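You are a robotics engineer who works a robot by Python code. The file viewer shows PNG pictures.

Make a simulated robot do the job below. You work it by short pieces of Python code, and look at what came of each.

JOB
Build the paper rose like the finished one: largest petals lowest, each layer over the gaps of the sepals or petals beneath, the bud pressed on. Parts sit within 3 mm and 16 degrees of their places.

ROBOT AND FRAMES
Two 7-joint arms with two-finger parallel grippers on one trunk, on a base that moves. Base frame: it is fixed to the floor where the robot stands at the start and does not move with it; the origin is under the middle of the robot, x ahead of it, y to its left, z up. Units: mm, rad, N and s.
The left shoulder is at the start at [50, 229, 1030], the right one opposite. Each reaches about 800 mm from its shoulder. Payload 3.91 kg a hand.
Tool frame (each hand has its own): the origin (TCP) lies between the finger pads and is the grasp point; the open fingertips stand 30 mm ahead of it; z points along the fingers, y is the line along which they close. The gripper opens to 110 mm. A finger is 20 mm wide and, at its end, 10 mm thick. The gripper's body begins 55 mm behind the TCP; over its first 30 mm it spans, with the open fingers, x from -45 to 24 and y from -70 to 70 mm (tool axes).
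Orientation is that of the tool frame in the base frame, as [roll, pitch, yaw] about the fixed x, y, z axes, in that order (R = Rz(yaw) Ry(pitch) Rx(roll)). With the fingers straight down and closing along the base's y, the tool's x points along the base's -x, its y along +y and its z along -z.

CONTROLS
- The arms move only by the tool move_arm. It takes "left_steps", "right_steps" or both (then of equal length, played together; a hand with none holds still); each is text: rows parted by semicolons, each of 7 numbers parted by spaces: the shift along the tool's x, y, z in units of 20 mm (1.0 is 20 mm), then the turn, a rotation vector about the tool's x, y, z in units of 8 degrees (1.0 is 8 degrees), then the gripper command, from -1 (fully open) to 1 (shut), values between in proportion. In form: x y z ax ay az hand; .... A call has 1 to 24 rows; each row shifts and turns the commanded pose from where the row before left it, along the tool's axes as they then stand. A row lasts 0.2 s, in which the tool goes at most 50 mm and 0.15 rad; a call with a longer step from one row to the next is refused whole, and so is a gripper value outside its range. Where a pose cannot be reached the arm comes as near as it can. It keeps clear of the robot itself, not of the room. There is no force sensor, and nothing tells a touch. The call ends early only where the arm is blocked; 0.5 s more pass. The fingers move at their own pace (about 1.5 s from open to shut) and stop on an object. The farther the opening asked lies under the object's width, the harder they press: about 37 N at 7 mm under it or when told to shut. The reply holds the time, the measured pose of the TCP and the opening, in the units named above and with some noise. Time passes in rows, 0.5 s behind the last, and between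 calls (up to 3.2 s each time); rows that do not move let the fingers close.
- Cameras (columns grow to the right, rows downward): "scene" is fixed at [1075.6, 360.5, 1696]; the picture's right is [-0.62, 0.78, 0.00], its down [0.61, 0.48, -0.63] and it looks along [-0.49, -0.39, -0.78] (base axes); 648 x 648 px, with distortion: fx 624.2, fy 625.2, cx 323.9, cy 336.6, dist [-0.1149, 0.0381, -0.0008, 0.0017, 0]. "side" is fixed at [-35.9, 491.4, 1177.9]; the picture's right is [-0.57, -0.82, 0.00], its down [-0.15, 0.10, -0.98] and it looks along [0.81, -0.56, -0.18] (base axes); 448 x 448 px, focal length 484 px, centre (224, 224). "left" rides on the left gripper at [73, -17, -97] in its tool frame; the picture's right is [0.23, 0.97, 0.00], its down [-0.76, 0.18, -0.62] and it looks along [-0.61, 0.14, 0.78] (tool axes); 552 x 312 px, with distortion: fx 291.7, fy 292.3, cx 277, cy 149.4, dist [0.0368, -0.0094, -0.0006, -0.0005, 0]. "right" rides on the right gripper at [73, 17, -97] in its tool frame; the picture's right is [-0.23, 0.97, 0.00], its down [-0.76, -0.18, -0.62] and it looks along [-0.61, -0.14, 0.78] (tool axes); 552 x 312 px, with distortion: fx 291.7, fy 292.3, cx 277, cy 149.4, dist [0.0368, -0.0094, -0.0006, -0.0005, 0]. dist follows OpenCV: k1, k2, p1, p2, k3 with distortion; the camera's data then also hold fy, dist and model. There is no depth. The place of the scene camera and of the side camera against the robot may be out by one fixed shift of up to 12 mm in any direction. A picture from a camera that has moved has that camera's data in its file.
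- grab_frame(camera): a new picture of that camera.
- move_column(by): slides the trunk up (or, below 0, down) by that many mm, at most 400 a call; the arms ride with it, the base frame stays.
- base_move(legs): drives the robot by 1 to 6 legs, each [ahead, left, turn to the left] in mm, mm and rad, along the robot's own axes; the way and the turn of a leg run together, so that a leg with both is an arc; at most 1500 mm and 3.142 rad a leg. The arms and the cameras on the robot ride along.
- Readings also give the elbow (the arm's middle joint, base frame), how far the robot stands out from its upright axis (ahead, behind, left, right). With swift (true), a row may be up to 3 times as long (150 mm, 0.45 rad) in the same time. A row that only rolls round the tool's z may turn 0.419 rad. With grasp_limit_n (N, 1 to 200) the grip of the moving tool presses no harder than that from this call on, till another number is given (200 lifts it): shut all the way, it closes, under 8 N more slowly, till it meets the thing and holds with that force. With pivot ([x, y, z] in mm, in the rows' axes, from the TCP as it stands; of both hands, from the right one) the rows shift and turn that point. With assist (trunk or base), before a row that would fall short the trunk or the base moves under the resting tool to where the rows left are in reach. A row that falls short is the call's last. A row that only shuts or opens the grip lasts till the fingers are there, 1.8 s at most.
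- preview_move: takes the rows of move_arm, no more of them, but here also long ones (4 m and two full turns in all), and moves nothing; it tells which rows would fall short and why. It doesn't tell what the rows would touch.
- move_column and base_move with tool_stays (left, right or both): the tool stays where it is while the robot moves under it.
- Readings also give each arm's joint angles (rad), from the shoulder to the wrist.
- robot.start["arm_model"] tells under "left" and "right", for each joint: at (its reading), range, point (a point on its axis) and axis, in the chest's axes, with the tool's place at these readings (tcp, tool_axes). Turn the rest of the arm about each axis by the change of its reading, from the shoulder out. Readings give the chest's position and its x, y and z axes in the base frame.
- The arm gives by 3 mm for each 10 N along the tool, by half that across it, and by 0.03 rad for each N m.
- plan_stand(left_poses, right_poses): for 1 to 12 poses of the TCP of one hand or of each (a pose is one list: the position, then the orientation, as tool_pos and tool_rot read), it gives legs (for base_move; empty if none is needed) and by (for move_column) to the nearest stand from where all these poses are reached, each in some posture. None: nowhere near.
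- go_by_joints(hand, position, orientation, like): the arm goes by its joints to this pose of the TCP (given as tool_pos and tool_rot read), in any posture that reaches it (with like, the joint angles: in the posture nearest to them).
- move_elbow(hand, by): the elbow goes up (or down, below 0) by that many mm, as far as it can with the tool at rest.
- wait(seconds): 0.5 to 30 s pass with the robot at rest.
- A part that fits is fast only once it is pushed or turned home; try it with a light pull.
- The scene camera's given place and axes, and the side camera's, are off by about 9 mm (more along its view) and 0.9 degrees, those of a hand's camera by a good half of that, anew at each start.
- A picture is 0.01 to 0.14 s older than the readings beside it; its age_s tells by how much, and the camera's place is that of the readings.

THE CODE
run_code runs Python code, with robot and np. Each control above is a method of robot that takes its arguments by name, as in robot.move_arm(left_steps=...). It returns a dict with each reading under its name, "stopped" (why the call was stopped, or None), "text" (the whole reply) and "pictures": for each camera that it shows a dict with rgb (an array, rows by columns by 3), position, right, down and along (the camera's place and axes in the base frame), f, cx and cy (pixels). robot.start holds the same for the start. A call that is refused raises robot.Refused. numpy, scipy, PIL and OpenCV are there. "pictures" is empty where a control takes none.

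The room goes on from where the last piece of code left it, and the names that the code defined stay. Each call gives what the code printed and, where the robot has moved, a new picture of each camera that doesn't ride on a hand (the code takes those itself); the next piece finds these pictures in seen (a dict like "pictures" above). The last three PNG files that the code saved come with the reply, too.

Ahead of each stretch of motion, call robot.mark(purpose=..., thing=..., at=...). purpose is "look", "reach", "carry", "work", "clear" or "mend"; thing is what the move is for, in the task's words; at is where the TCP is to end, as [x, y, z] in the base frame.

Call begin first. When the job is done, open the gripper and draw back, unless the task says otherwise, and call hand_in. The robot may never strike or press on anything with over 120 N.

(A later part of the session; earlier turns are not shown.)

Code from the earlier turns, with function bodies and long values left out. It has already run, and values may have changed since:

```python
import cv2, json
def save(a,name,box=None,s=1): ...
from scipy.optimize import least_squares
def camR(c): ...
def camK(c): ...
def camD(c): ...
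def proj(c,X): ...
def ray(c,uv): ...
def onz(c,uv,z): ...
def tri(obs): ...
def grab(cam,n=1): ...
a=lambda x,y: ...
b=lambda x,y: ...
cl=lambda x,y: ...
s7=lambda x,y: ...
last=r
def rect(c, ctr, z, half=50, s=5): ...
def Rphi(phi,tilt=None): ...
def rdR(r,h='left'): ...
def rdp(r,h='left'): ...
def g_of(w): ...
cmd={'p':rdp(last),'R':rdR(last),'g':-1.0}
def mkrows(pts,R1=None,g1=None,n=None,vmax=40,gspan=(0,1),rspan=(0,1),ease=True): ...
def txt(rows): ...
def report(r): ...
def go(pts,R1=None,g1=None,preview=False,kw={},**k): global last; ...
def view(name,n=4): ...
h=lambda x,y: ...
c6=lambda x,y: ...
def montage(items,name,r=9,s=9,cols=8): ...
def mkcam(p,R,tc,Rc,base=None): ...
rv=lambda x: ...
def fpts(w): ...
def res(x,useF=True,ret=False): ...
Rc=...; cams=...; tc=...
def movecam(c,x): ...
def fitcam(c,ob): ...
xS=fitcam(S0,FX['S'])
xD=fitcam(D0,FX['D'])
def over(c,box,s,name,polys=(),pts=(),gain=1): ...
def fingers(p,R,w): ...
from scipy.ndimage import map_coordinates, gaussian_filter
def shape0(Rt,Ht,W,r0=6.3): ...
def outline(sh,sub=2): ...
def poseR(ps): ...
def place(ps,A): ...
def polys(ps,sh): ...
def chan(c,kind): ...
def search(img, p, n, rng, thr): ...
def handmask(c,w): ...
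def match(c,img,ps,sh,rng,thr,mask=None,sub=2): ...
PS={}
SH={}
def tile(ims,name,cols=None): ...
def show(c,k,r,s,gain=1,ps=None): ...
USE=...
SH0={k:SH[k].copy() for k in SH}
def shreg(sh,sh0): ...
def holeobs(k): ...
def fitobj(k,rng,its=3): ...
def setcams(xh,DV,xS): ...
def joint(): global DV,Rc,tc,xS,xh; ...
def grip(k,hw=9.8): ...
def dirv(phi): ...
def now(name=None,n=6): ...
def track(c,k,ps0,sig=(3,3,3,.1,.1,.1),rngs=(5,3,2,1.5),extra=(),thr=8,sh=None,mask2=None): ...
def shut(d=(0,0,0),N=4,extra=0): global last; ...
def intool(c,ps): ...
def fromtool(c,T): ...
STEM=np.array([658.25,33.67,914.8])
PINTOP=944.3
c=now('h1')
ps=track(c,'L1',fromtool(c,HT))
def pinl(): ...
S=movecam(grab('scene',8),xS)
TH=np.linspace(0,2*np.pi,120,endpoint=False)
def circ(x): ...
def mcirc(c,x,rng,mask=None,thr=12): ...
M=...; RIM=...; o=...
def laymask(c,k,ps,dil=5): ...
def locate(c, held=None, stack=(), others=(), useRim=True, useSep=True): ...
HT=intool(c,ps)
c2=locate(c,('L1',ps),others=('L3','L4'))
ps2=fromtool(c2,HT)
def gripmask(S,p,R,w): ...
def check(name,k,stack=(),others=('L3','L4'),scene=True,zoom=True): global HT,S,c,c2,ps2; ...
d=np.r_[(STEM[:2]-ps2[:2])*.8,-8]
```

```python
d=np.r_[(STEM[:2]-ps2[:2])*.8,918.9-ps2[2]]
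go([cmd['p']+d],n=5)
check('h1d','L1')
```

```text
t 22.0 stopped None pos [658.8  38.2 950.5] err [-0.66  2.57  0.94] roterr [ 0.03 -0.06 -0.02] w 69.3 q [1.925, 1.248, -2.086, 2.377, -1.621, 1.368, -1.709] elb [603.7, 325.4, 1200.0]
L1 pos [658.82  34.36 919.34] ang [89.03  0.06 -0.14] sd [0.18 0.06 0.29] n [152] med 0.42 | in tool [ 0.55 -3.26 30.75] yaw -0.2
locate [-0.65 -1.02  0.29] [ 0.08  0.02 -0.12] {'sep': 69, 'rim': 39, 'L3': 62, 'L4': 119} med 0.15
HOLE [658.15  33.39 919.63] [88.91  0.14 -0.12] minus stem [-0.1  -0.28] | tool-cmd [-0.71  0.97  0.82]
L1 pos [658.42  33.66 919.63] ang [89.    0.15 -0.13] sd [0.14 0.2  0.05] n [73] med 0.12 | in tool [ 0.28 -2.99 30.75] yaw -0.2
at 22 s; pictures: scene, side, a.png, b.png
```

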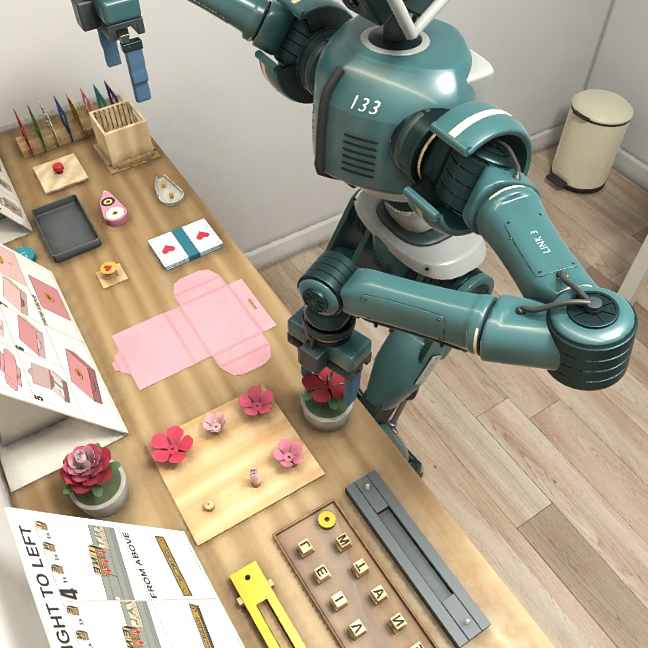

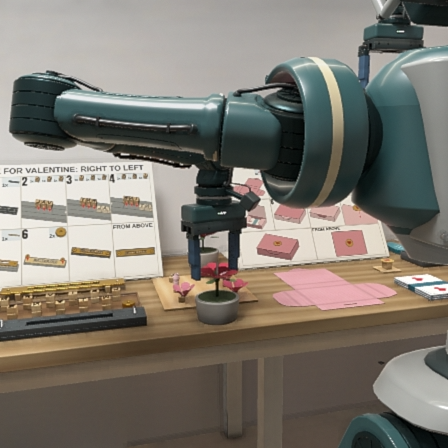

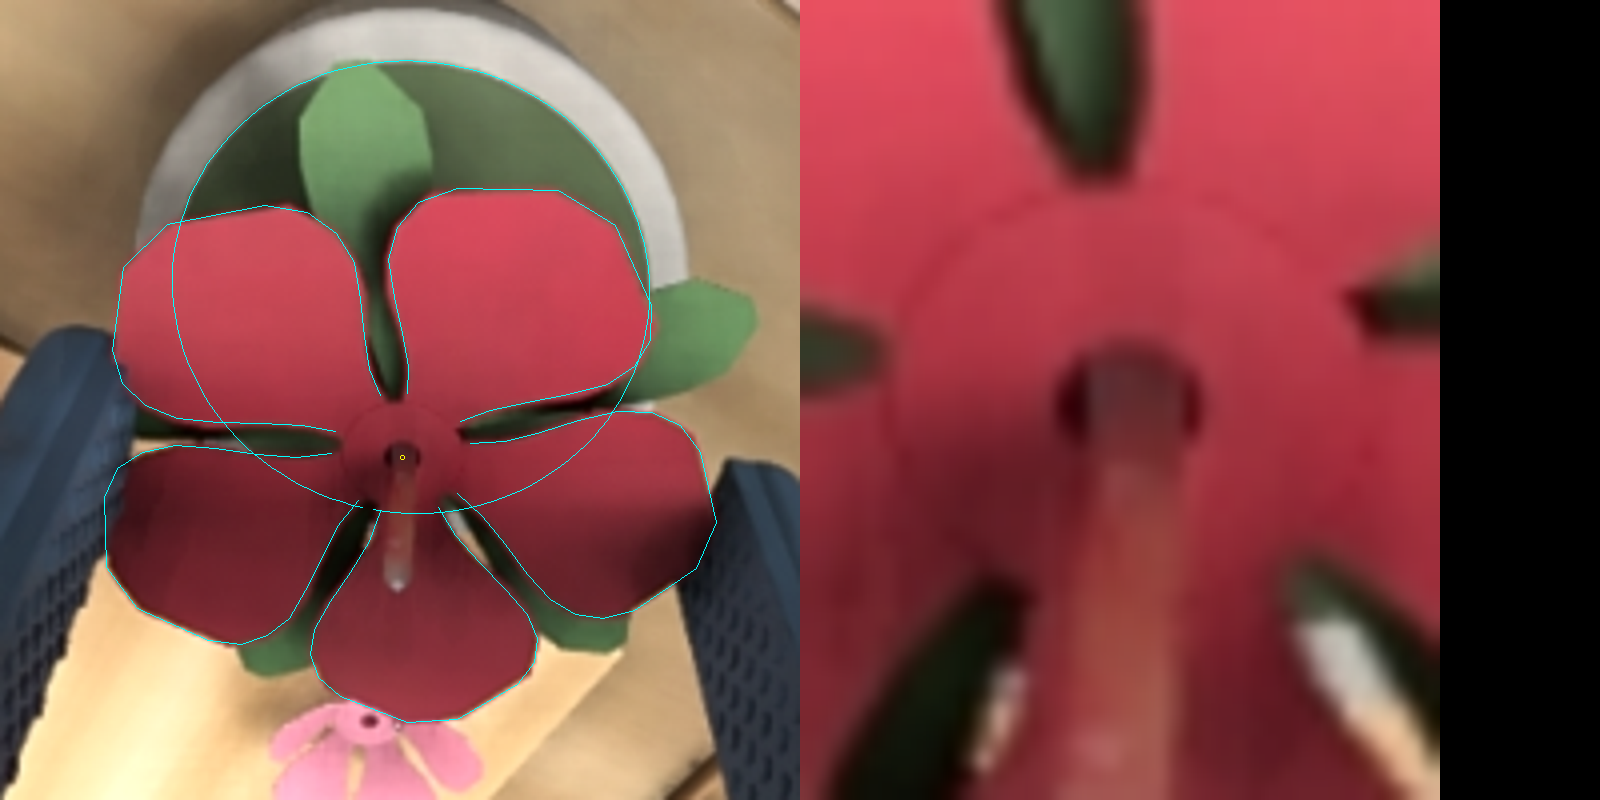

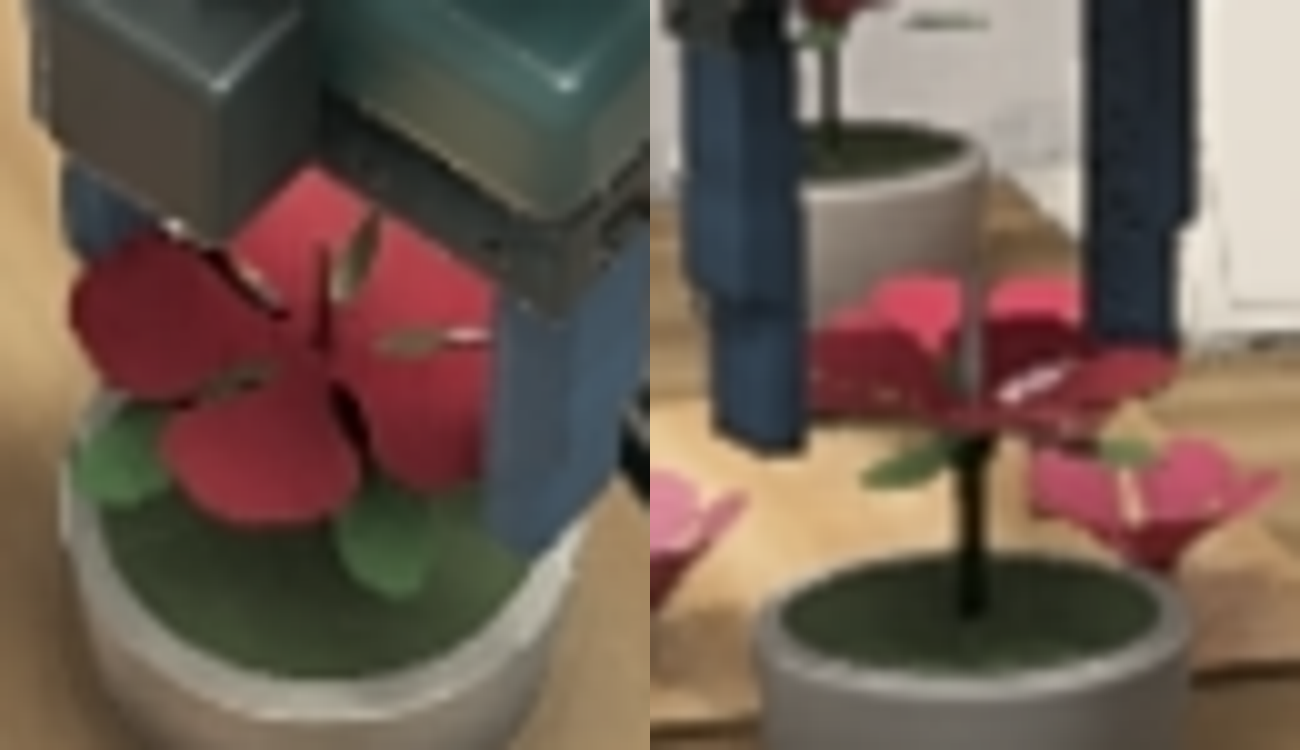

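```python
def release(w):
    global last
    r=robot.move_arm(left_steps=txt([np.r_[np.zeros(6),g_of(w)]])); cmd['g']=g_of(w); last=r; report(r)
def settled(name,k,stack=(),others=('L3','L4'),dz=-1.5):
    global c,c2,S
    c=now(name); p0=fromtool(c,HT); p0[2]+=dz; ps=track(c,k,p0,rngs=(6,4,3,2,1.5)); T=intool(c,ps)
    c2=locate(c,(k,ps),stack=stack,others=others); cams[name]=c2; ps=fromtool(c2,T)
    S=movecam(grab('scene',8),xS); S['mask']=gripmask(S,c2['p'],c2['R'],c['w'])
    ps=track(c2,k,ps,extra=(S,),rngs=(2,1.5)); print('SETTLED',ps[:3],np.degrees(ps[3])%72,np.degrees(ps[4:]))
    q=proj(c2,ps[:3])[0].round().astype(int); D=movecam(grab('side',8),xD)
    over(c2,(q[0]-110,max(0,q[1]-115),q[0]+110,max(0,q[1]-115)+200),5,'a.png',polys(ps,SH[k])+[circ(RIM)],[ps[:3]],1.1)
    tile([over(S,(295,350,360,425),10,None),over(D,(185,235,250,310),10,None)],'b.png')
    return ps
robot.mark(purpose='clear',thing='largest petal layer',at=[659,37,990])
release(80)
PS0={k:PS[k].copy() for k in PS}
PS['L1']=settled('s1','L1')
```

```text
t 22.6 stopped None pos [658.8  38.1 950.5] err [-0.66  2.47  0.94] roterr [ 0.03 -0.06 -0.02] w 80.3 q [1.925, 1.248, -2.086, 2.377, -1.621, 1.368, -1.709] elb [603.7, 325.4, 1200.0]
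L1 pos [658.91  34.3  918.94] ang [89.13 -0.1  -0.15] sd [0.15 0.06 0.25] n [167] med 0.44 | in tool [ 0.47 -3.29 31.15] yaw -0.1
locate [-0.67 -1.02  0.25] [ 0.09  0.04 -0.11] {'sep': 76, 'rim': 40, 'L3': 19, 'L4': 123} med 0.12
L1 pos [658.34  33.36 918.98] ang [89.08  0.08 -0.27] sd [0.09 0.05 0.13] n [167, 76] med 0.31 | in tool [ 0.35 -3.26 31.36] yaw -0.1
SETTLED [658.34  33.36 918.98] 17.076154401386816 [ 0.08 -0.27]
at 23 s; pictures: scene, side, a.png, b.png
```

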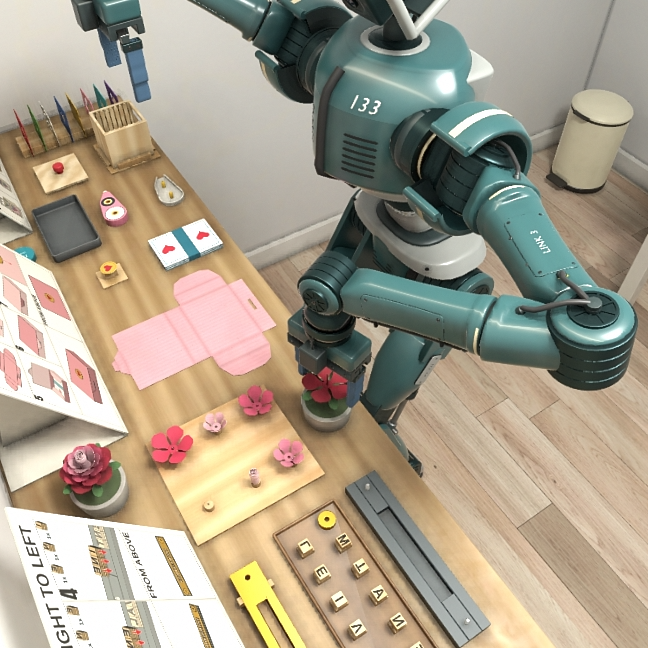

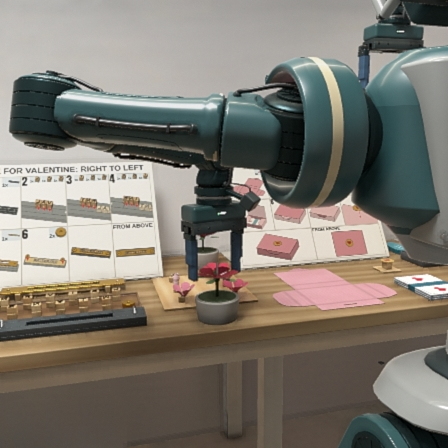

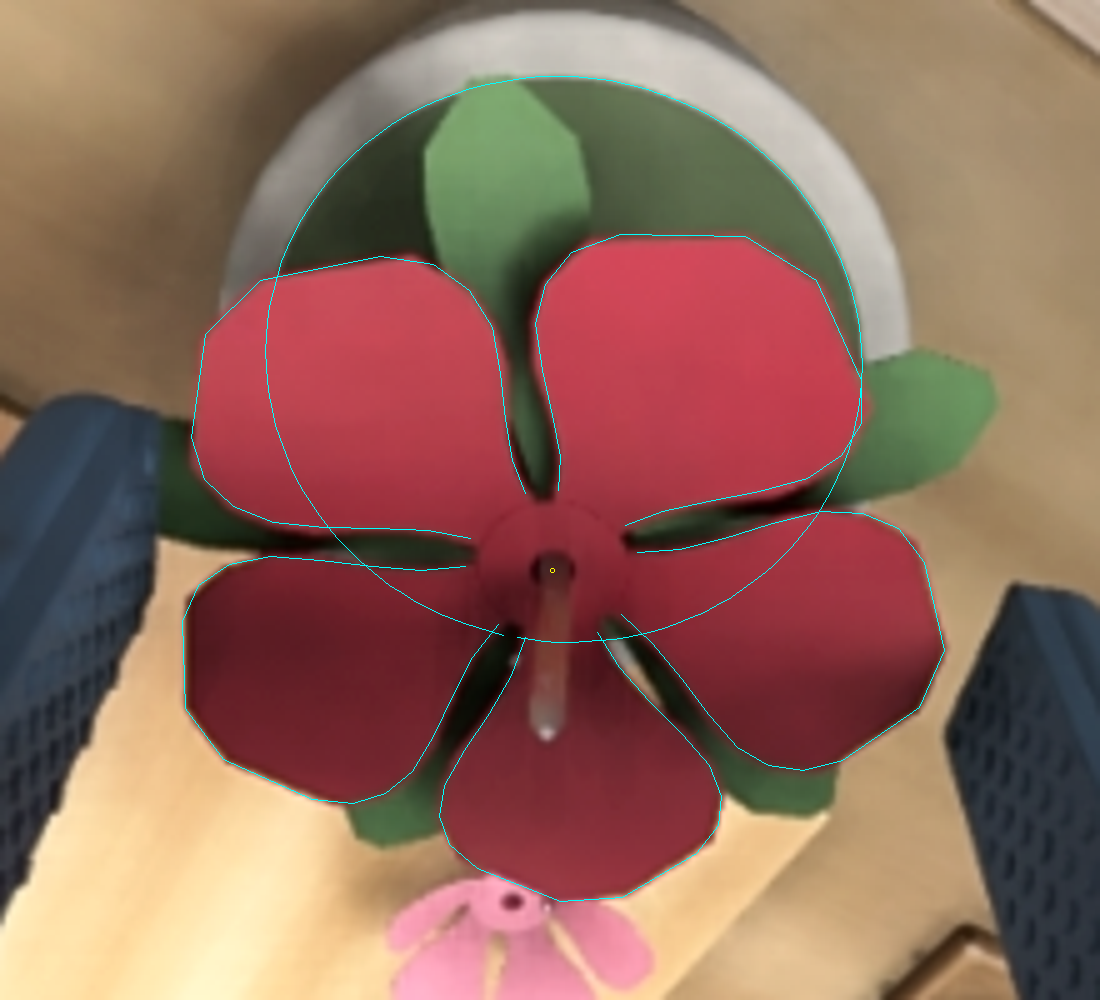

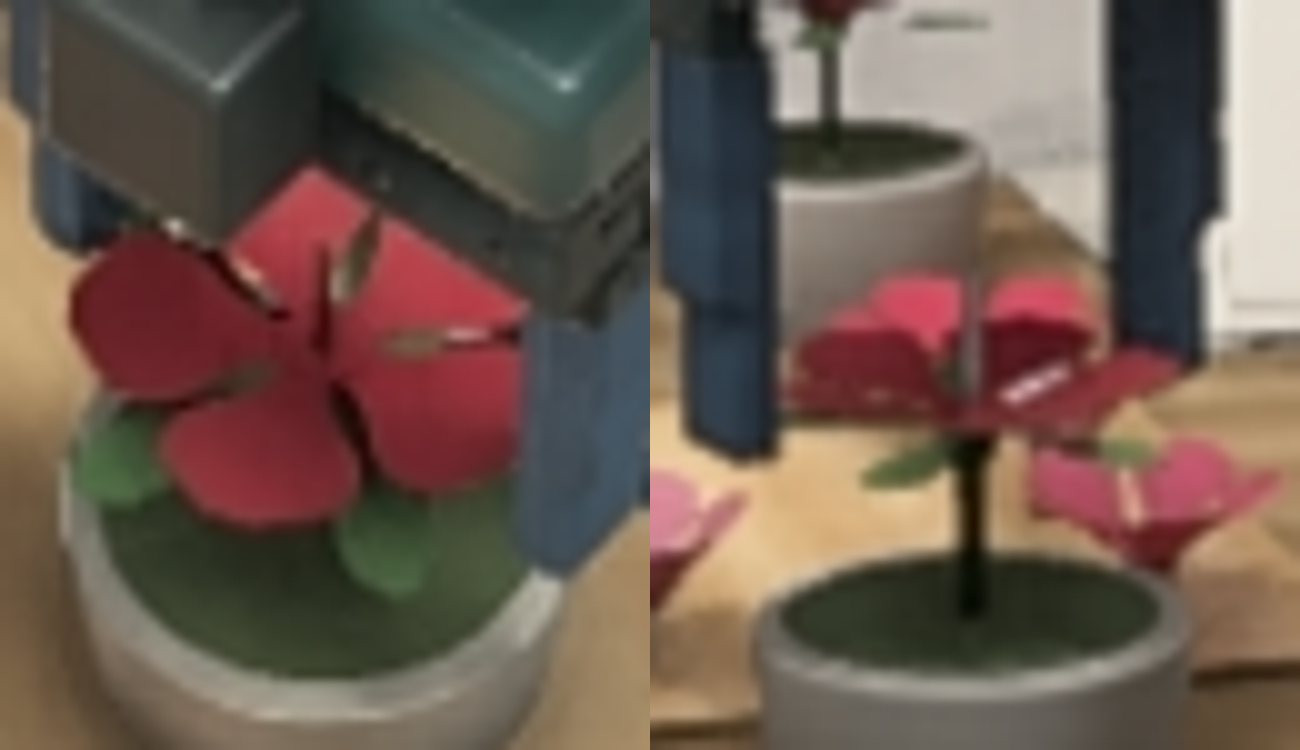

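```python
def reach(k,phi,side,ofs,depth,w,o=(-.9,1.6,.2),n=15,rise=32,label='',R=None,tgt=None):
    g_=grip(k)
    if tgt is None: tgt=PS[k][:3]+side*dirv(phi)*ofs+[0,0,g_[4]-depth+30]
    R=Rphi(phi) if R is None else R
    e=tgt-o; p0=cmd['p'].copy(); dxy=(e-p0)*[1,1,0]; L=np.linalg.norm(dxy); uu=dxy/L; top=p0[2]+rise
    pts=[p0+[0,0,rise*.5],p0+uu*8+[0,0,rise*.9],p0+dxy*.45+[0,0,rise],np.r_[(e-uu*min(14,L*.12))[:2],e[2]+52],e+[0,0,28],e+[0,0,14],e]
    go(pts,R,g_of(w),preview=True,n=n,rspan=(.12,.8),gspan=(.3,.7))
    robot.mark(purpose='reach',thing=label,at=[float(x) for x in tgt])
    go(pts,R,g_of(w),n=n,rspan=(.12,.8),gspan=(.3,.7))
def atgrasp(name,k,ps0):
    global c,ps
    c=now(name); ps=track(c,k,ps0)
    q=proj(c,ps[:3])[0].round().astype(int)
    over(c,(q[0]-110,max(0,q[1]-80),q[0]+110,max(0,q[1]-80)+170),5,'a.png',polys(ps,SH[k])+fingers(c['p'],c['R'],c['w']),[ps[:3]],1.1)
reach('L2',105.5,-1,2.6,4.5,74,label='second petal layer')
atgrasp('g2','L2',PS['L2'])
```

```text
every row is in reach
t 26.0 stopped None pos [ 861.5 -106.2  892.9] err [-1.29  0.68  0.7 ] roterr [0.15 0.22 0.06] w 74.4 q [1.646, 0.527, -1.995, 1.297, -1.393, 1.222, -1.806] elb [709.4, 133.7, 1181.3]
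L2 pos [ 861.22 -101.6   857.48] ang [69.43 -0.13 -0.12] sd [0.13 0.09 0.2 ] n [170] med 0.56 | in tool [ 0.21  3.87 35.39] yaw -0.1
at 26 s; pictures: scene, side, a.png
```

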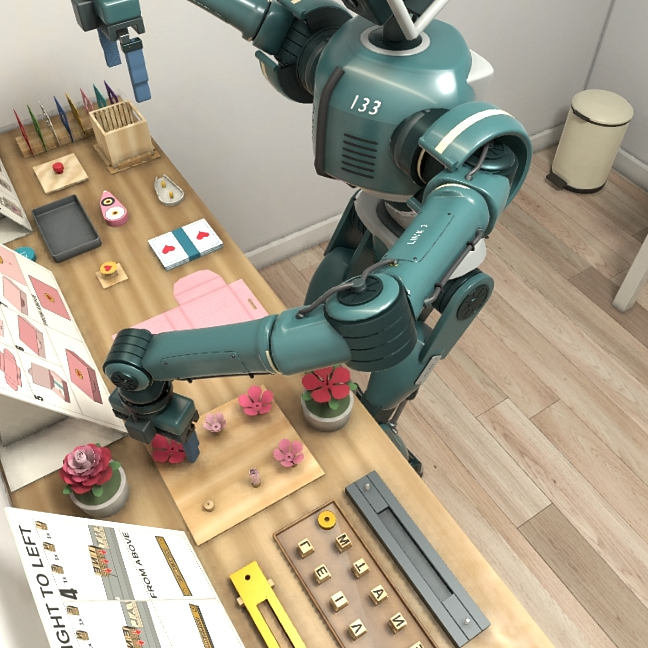

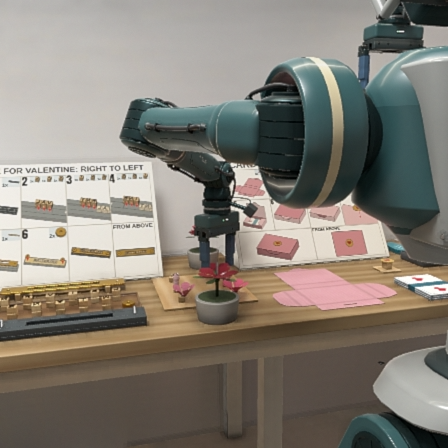

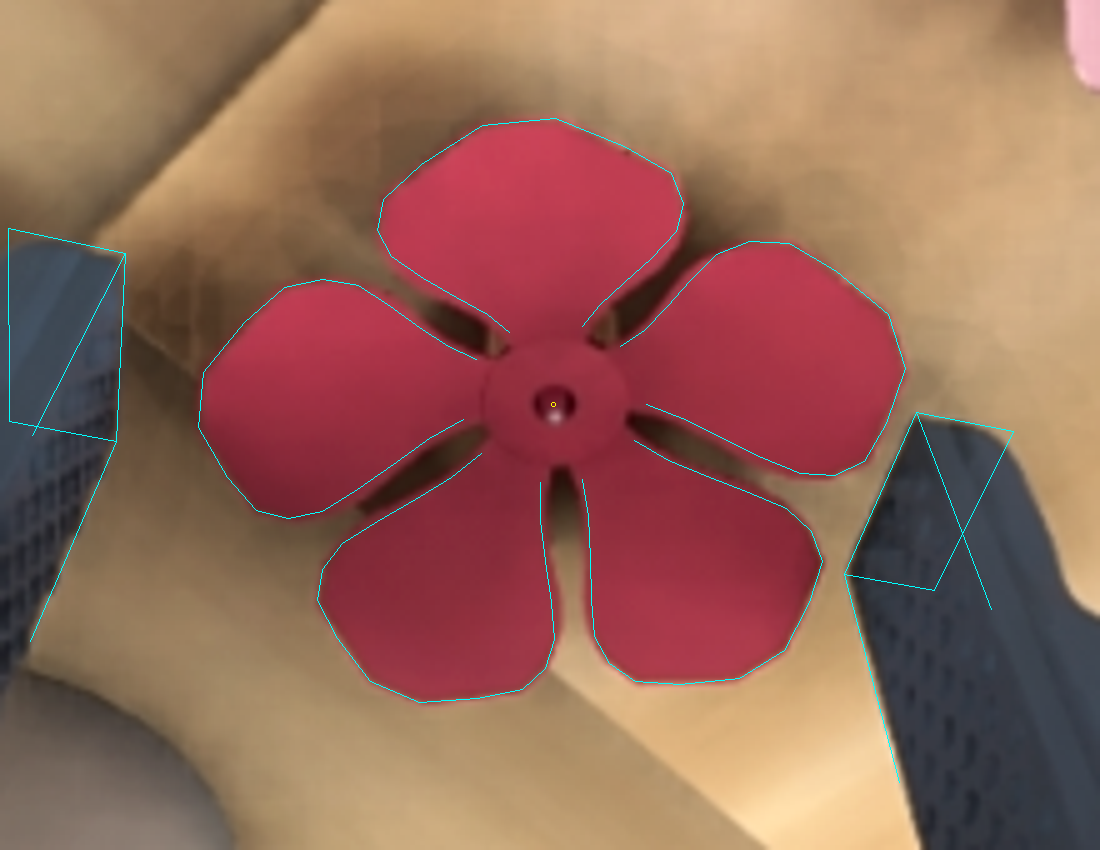

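```python
def refit(k,name,ps_in=None,bias=None):
    # shape + pose + the new view's hand pose + edge bias
    cn=cams[name]; views=[cams[v_] for v_ in USE[k]]; psn=ps.copy()
    x=np.r_[PS[k],np.zeros(6),0,0,SH[k].ravel()]; x[6:9]=PS[k][:3]-psn[:3]
    mk=lambda x:mkcam(cn['p']+x[6:9],rv(x[9:12])@cn['R'],tc,Rc,cn)
    for it in range(3):
        cs=views+[mk(x)]; sh=x[14:].reshape(-1,3)
        M=[match(cc,chan(cc,'m'),x[:6],sh,2 if j==len(views) else 1.5,8,cc.get('mask')) for j,cc in enumerate(cs)]
        def f(x):
            sh=x[14:].reshape(-1,3); X=place(x[:6],outline(sh)[0]); cs=views+[mk(x)]
            return np.concatenate([(((proj(cc,X[i])-q)*n).sum(1)+(x[13] if cc['f']>500 else x[12]))/.4 for cc,(i,q,n) in zip(cs,M) if len(i)]+[(proj(cams[vk],x[:3])[0]-p)/.25 for vk,p in holeobs(k)]+[shreg(sh,SH0[k]),x[4:6]/.1,x[6:9]/.5,x[9:12]/.0015])
        o=least_squares(f,x,loss='soft_l1',x_scale='jac',max_nfev=15); x=o.x
    d=mk(x); d['p']=cn['p']+x[6:9]; d['R']=rv(x[9:12])@cn['R']; cams[name]=d
    PS[k]=x[:6].copy(); sh=x[14:].reshape(-1,3).copy()
    print(k,PS[k][:3],np.degrees(PS[k][3:]),'dhand',x[6:9],'bias',x[12:14],'med',np.median(np.abs(o.fun))*.4,'in tool',intool(d,PS[k])[0]); print(sh.T)
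    return d,sh,x[12:14]
d_,sh_,bias=refit('L2','g2')
```

```text
L2 [ 861.38 -102.86  856.23] [69.5  -0.24 -0.51] dhand [-1.16 -1.9   0.91] bias [-0.68 -0.61] med 0.1522899094249462 in tool [-1.18  4.19 37.54]
[[ 8.14 11.17 14.18 17.28 20.59 24.02 27.52 30.6  33.63]
 [ 4.51  6.21  8.73 11.49 13.39 13.72 12.54  8.24  3.14]
 [ 0.36  2.34  4.44  6.34  7.9   9.15 10.13 10.84 11.51]]
at 26 s; pictures: none, as the robot has not moved
```

```python
SH['L2']=(SH['L2']*.5+sh_*.5)
shut((-.4,1.3,.7),4)
atgrasp('g2b','L2',ps)
```

```text
t 28.0 stopped None pos [ 862.1 -103.2  892.3] err [-0.73  2.32  0.8 ] roterr [0.06 0.13 0.06] w 60.5 q [1.646, 0.536, -1.997, 1.306, -1.396, 1.22, -1.806] elb [709.4, 132.6, 1185.2]
L2 pos [ 862.67 -100.37  855.13] ang [69.49  0.    0.06] sd [0.16 0.09 0.25] n [151] med 0.23 | in tool [-0.71  2.96 36.58] yaw -0.0
at 28 s; pictures: scene, side, a.png
```

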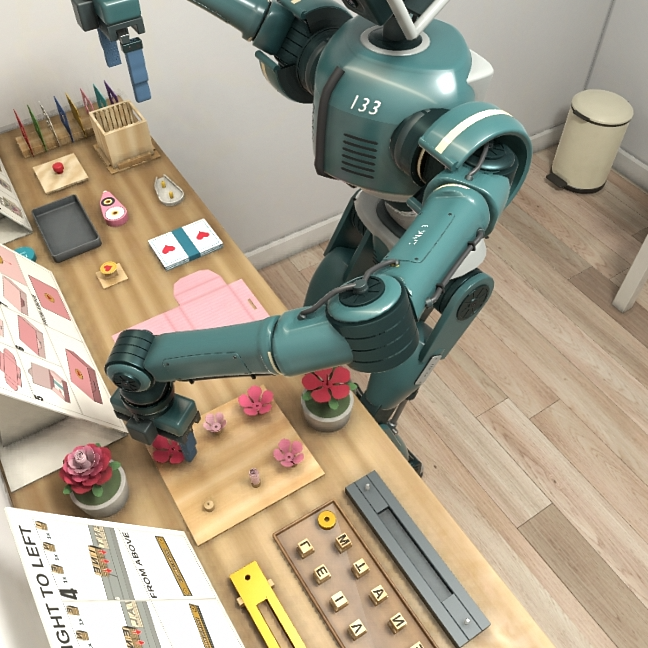

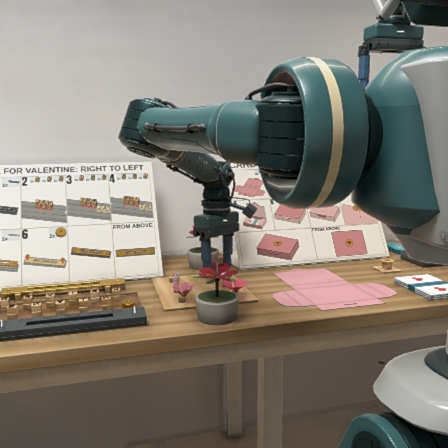

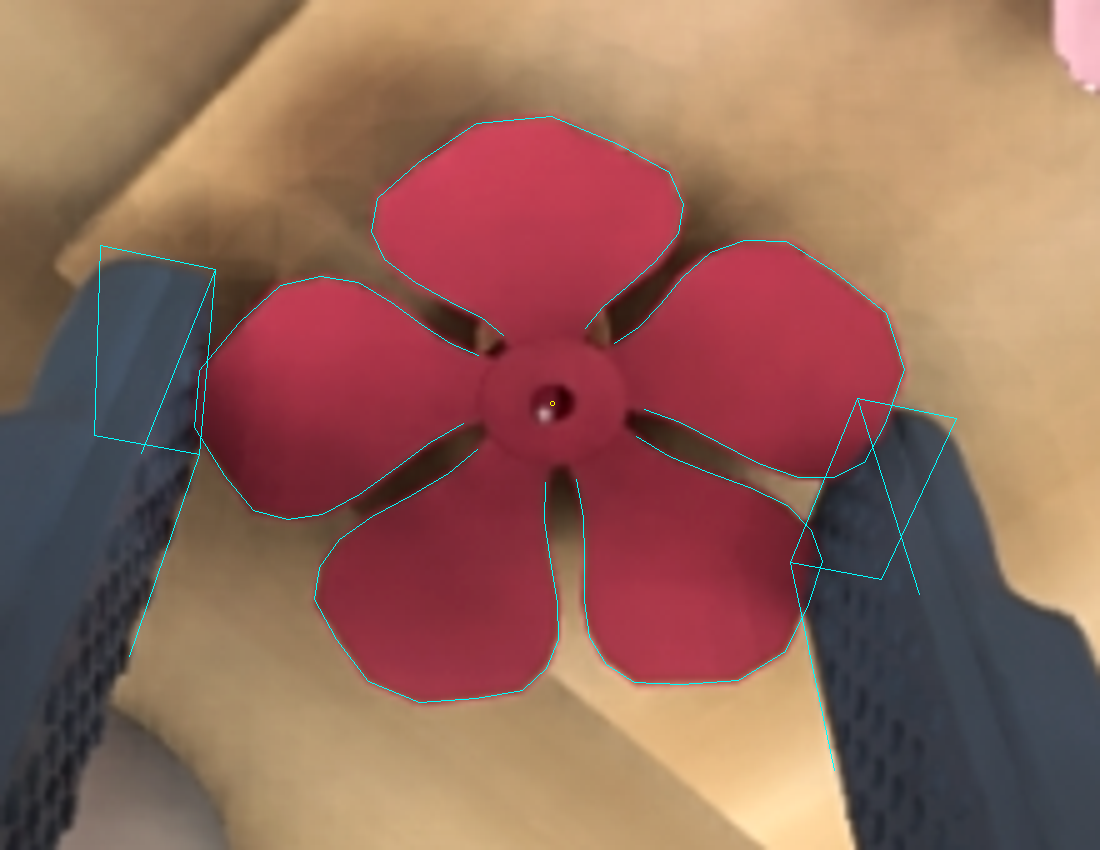

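```python
OP=np.array([-.55,1.1,.5])
def carry(k,ang,zseat,label,zh=951.5,n=15,Rp=None):
    global HT
    HT=intool(c,ps)
    if Rp is None:
        yaw=(np.degrees(ps[3]-np.arctan2(c['R'][1,1],c['R'][0,1]))+18)%36-18
        Rp=Rphi(ang-yaw)
    e=np.r_[STEM[:2],zh]-Rp@HT[0]-OP; p0=cmd['p'].copy(); dxy=(e-p0)*[1,1,0]; L=np.linalg.norm(dxy); uu=dxy/L
    d1=min(.12*L,max(L-105,2)); d2=max(min(L-75,.55*L),d1+6)
    pts=[p0+[0,0,8],p0+[0,0,20],p0+uu*d1+[0,0,55],np.r_[(p0+uu*d2)[:2],e[2]+2],e-uu*22+[0,0,9],e]
    robot.mark(purpose='carry',thing=label,at=[float(x) for x in np.r_[STEM[:2],zseat]-Rp@HT[0]])
    go(pts,Rp,preview=True,n=n,rspan=(.12,.95)); go(pts,Rp,n=n,rspan=(.12,.95))
carry('L2',89.15,922,'second petal layer')
check('h2','L2',stack=('L1',))
track(c2,'L2',ps2,extra=(S,),rngs=(2,1.5));
```

```text
every row is in reach
t 31.5 stopped None pos [655.9  30.1 987. ] err [-2.15  0.48 -0.58] roterr [0.15 0.06 0.38] w 60.5 q [2.051, 1.229, -2.051, 2.384, -1.48, 1.443, -1.7] elb [601.4, 327.1, 1215.8]
L2 pos [657.8   34.41 950.71] ang [53.33  0.17 -0.01] sd [0.17 0.06 0.25] n [133] med 0.20 | in tool [-0.74  3.04 36.69] yaw -0.0
locate [ 0.11 -0.79  0.45] [ 0.05 -0.08 -0.04] {'L1': 64, 'sep': 60, 'rim': 29, 'L3': 77, 'L4': 43} med 0.18
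HOLE [657.96  33.66 951.16] [53.29  0.23 -0.09] minus stem [-0.29 -0.01] | tool-cmd [-0.91  0.93  0.26]
L2 pos [655.02  32.43 951.16] ang [53.15  0.24 -0.08] sd [0.19 0.24 0.05] n [65] med 0.28 | in tool [ 2.19  1.78 36.68] yaw -0.2
L2 pos [656.95  33.52 952.71] ang [53.31  0.24  0.91] sd [0.15 0.07 0.22] n [135, 65] med 0.37 | in tool [ 0.27  2.89 35.14] yaw -0.0
at 31 s; pictures: scene, side, a.png, b.png
```

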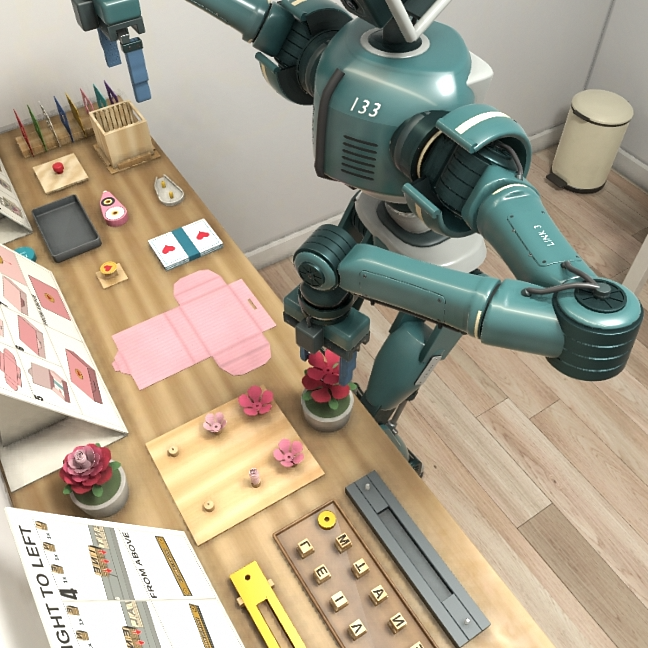

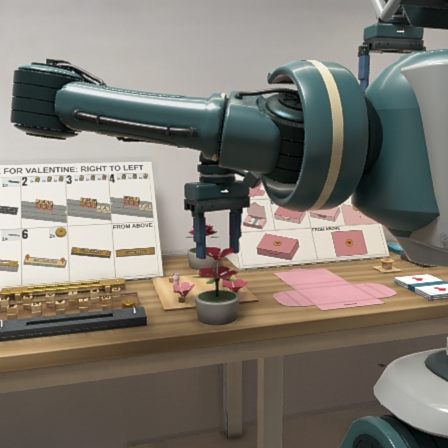

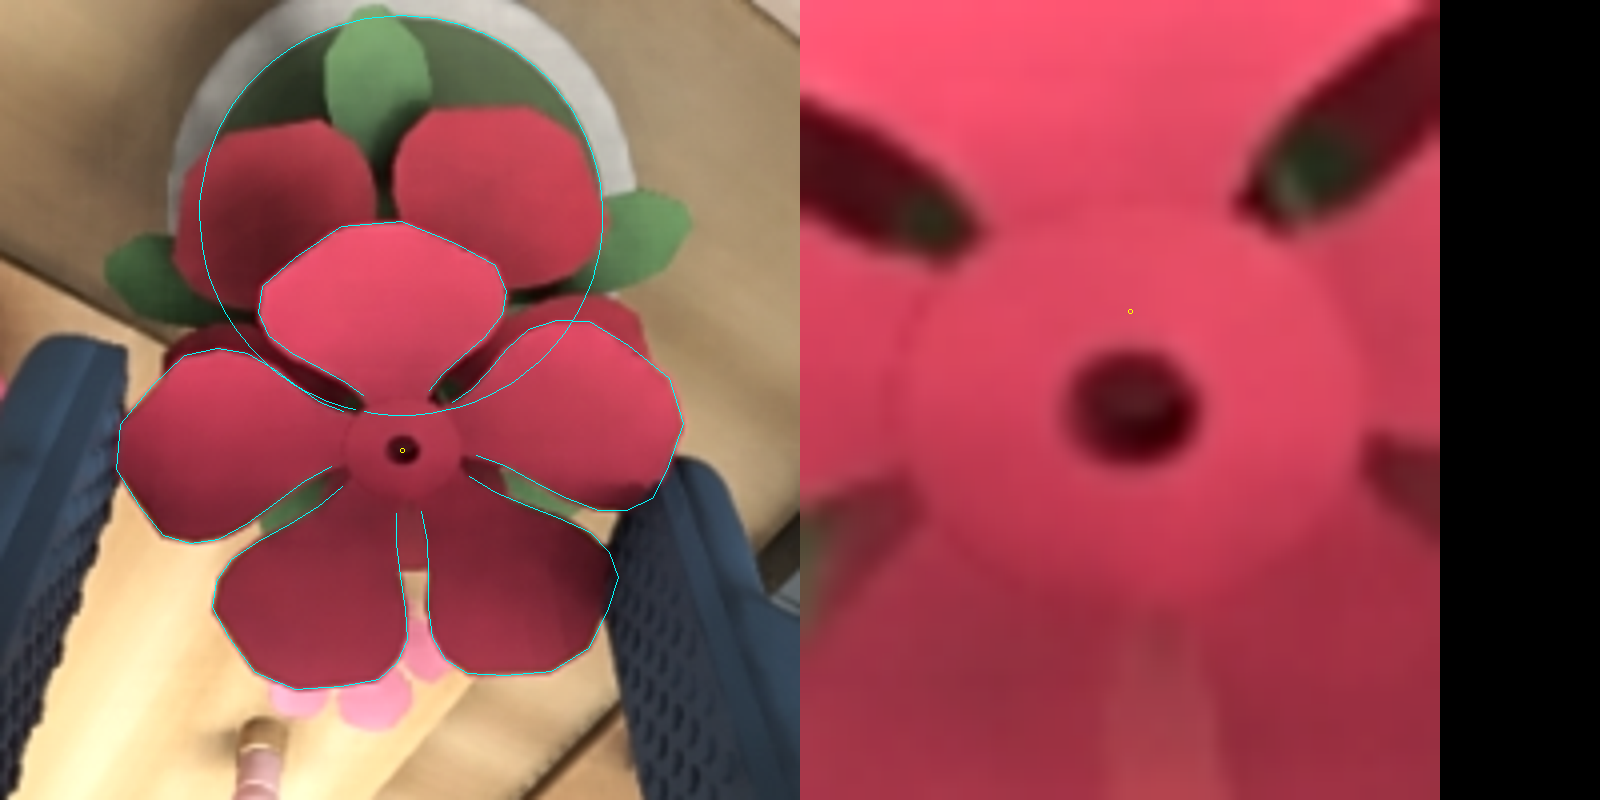

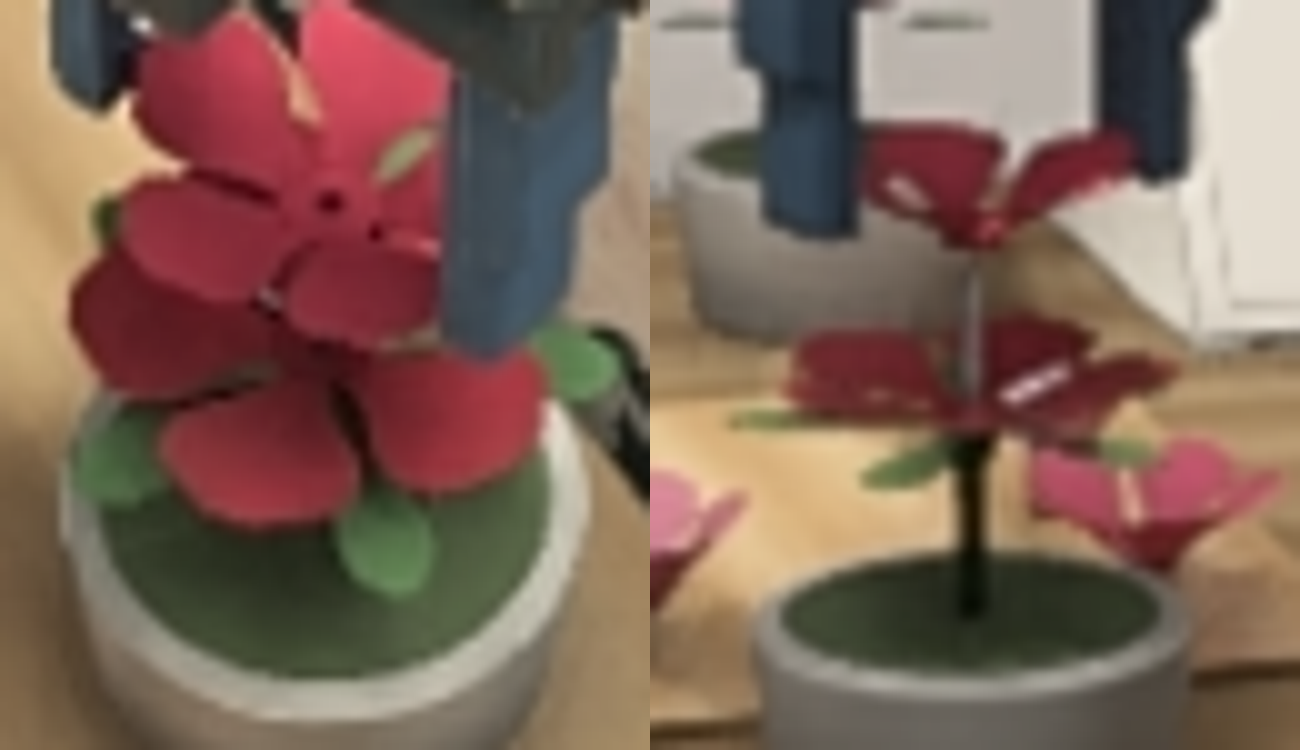

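```python
def darkdot(c,p,r):
    I=c['rgb'][...,0].astype(float)*.6+c['rgb'][...,1]*.4
    for it in range(4):
        g=np.arange(-r,r+.01,.25); X,Y=np.meshgrid(p[0]+g,p[1]+g); v_=map_coordinates(I,[Y,X],order=3); rr=np.hypot(X-p[0],Y-p[1])
        bg=np.median(v_[(rr>r*.8)&(rr<r)]); w_=np.clip(bg-v_-.25*(bg-v_[rr<r].min()),0,.3*(bg-v_[rr<r].min()))*(rr<r); p=np.array([(w_*X).sum(),(w_*Y).sum()])/w_.sum()
    return p
def stereo(k,ps0,rngs=(3,2,1.5)):
    x=np.r_[ps0,0.]
    for rng in rngs:
        sh=SH[k]*(1+x[6]); M=[(cc,)+match(cc,chan(cc,'m'),x[:6],sh,rng,8,cc['mask']) for cc in (c2,S)]; A=outline(SH[k])[0]
        f=lambda x:np.concatenate([((proj(cc,place(x[:6],A*(1+x[6]))[i])-q)*n).sum(1)/.4 for cc,i,q,n in M if len(i)]+[(x[:6]-ps0)/[3,3,3,.1,.02,.02],[x[6]/.03]])
        o=least_squares(f,x,loss='soft_l1',x_scale='jac'); x=o.x
    print('stereo',x[:3],np.degrees(x[3:6]),'scale',x[6]*100,'minus stem',x[:2]-STEM[:2],'tool',intool(c2,x[:6])[0],[len(m[1]) for m in M]); return x
x=stereo('L2',ps2)
pa=darkdot(c2,proj(c2,x[:3])[0],7); pb=darkdot(S,proj(S,x[:3])[0],3); print('hole',tri([(c2,pa),(S,pb)]))
D=movecam(grab('side',8),xD)
tile([over(S,(300,350,350,395),16,None,polys(x[:6],SH['L2']*(1+x[6])),[x[:3]]),over(D,(192,238,242,283),16,None,pinl()+polys(x[:6],SH['L2']),[x[:3]])],'b.png')
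```

```text
stereo [656.64  33.38 953.4 ] [53.32  0.26  0.02] scale -1.6878177736630622 minus stem [-1.61 -0.29] tool [ 0.58  2.75 34.45] [133, 65]
hole (array([656.82,  33.35, 952.95]), [array([-0.1,  0. ]), array([0., 0.])])
at 31 s; pictures: b.png
```

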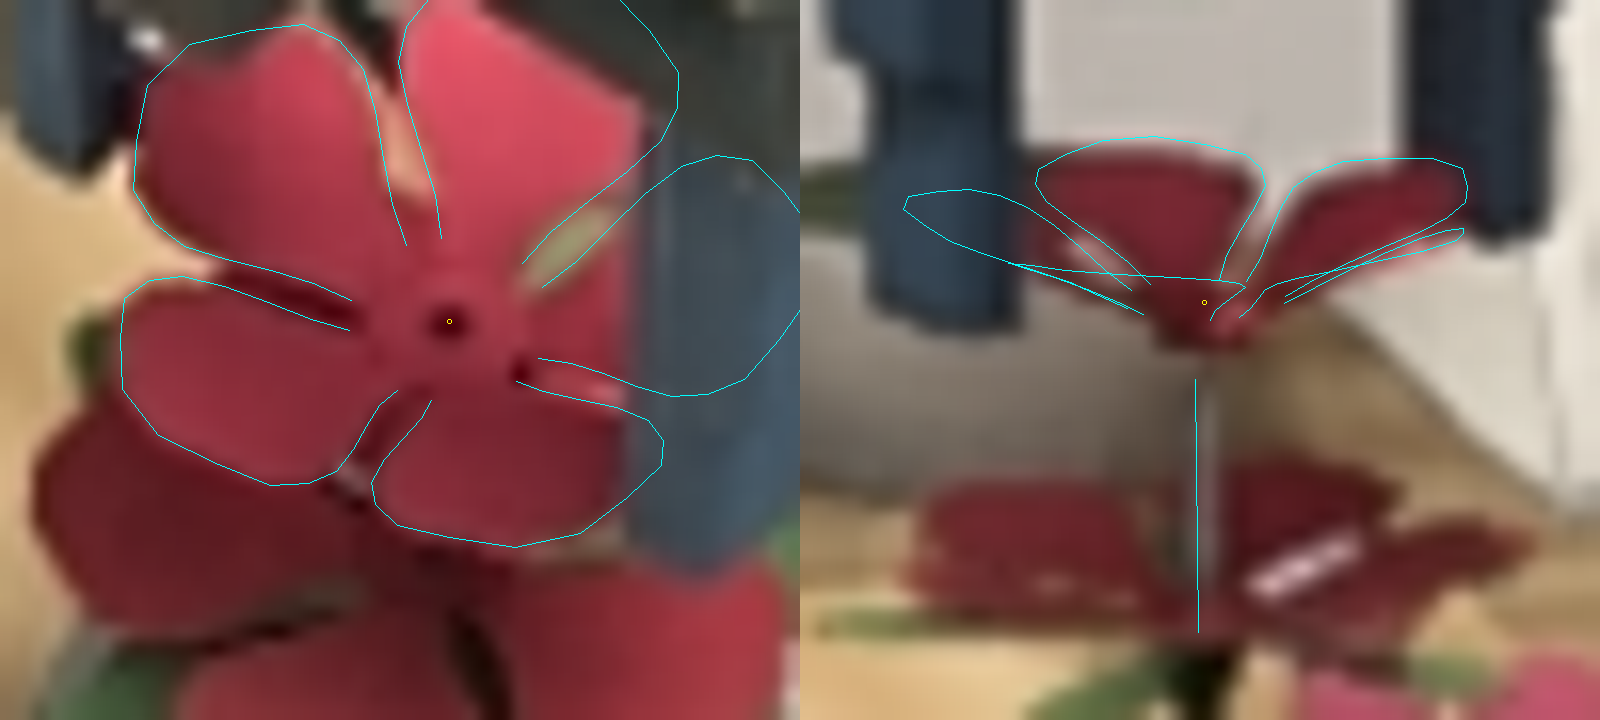

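```python
SH['L2']=SH['L2']*(1+x[6]); ps2=x[:6].copy(); HT=intool(c2,ps2)
def check2(name,k,stack=(),others=('L3','L4'),upd=False):
    global HT,ps2,x
    check(name,k,stack,others,scene=False); x=stereo(k,ps2)
    try:
        pa=darkdot(c2,proj(c2,x[:3])[0],7); pb=darkdot(S,proj(S,x[:3])[0],3); print('hole dots',tri([(c2,pa),(S,pb)]))
    except Exception as e: print(e)
    if upd: SH[k]=SH[k]*(1+x[6]); ps2=x[:6].copy(); HT=intool(c2,ps2)
d=np.r_[STEM[:2]-[656.72,33.37],946.2-953.3]
go([cmd['p']+d*[1,1,.45],cmd['p']+d],n=3)
check2('h2b','L2',('L1',))
```

```text
t 32.4 stopped None pos [659.2  31.6 981.5] err [-0.38  1.68  1.02] roterr [0.21 0.06 0.38] w 60.5 q [2.032, 1.225, -2.059, 2.377, -1.503, 1.429, -1.702] elb [602.1, 321.4, 1213.7]
L2 pos [659.07  34.73 946.33] ang [53.35  0.21 -0.01] sd [0.17 0.06 0.25] n [134] med 0.23 | in tool [ 0.57  2.76 34.51] yaw 0.0
locate [-0.71 -1.25  0.44] [ 0.08 -0.04 -0.  ] {'L1': 64, 'sep': 58, 'rim': 29, 'L3': 83, 'L4': 54} med 0.18
HOLE [658.38  33.52 946.78] [53.34  0.29 -0.05] minus stem [ 0.13 -0.15] | tool-cmd [-0.7   0.72  0.81]
stereo [658.57  33.54 946.48] [53.32  0.19 -0.05] scale 0.2615187817464727 minus stem [ 0.32 -0.13] tool [ 0.38  2.77 34.82] [134, 66]
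hole dots (array([658.87,  33.5 , 946.21]), [array([-0.,  0.]), array([0., 0.])])
at 32 s; pictures: scene, side, a.png, b.png
```

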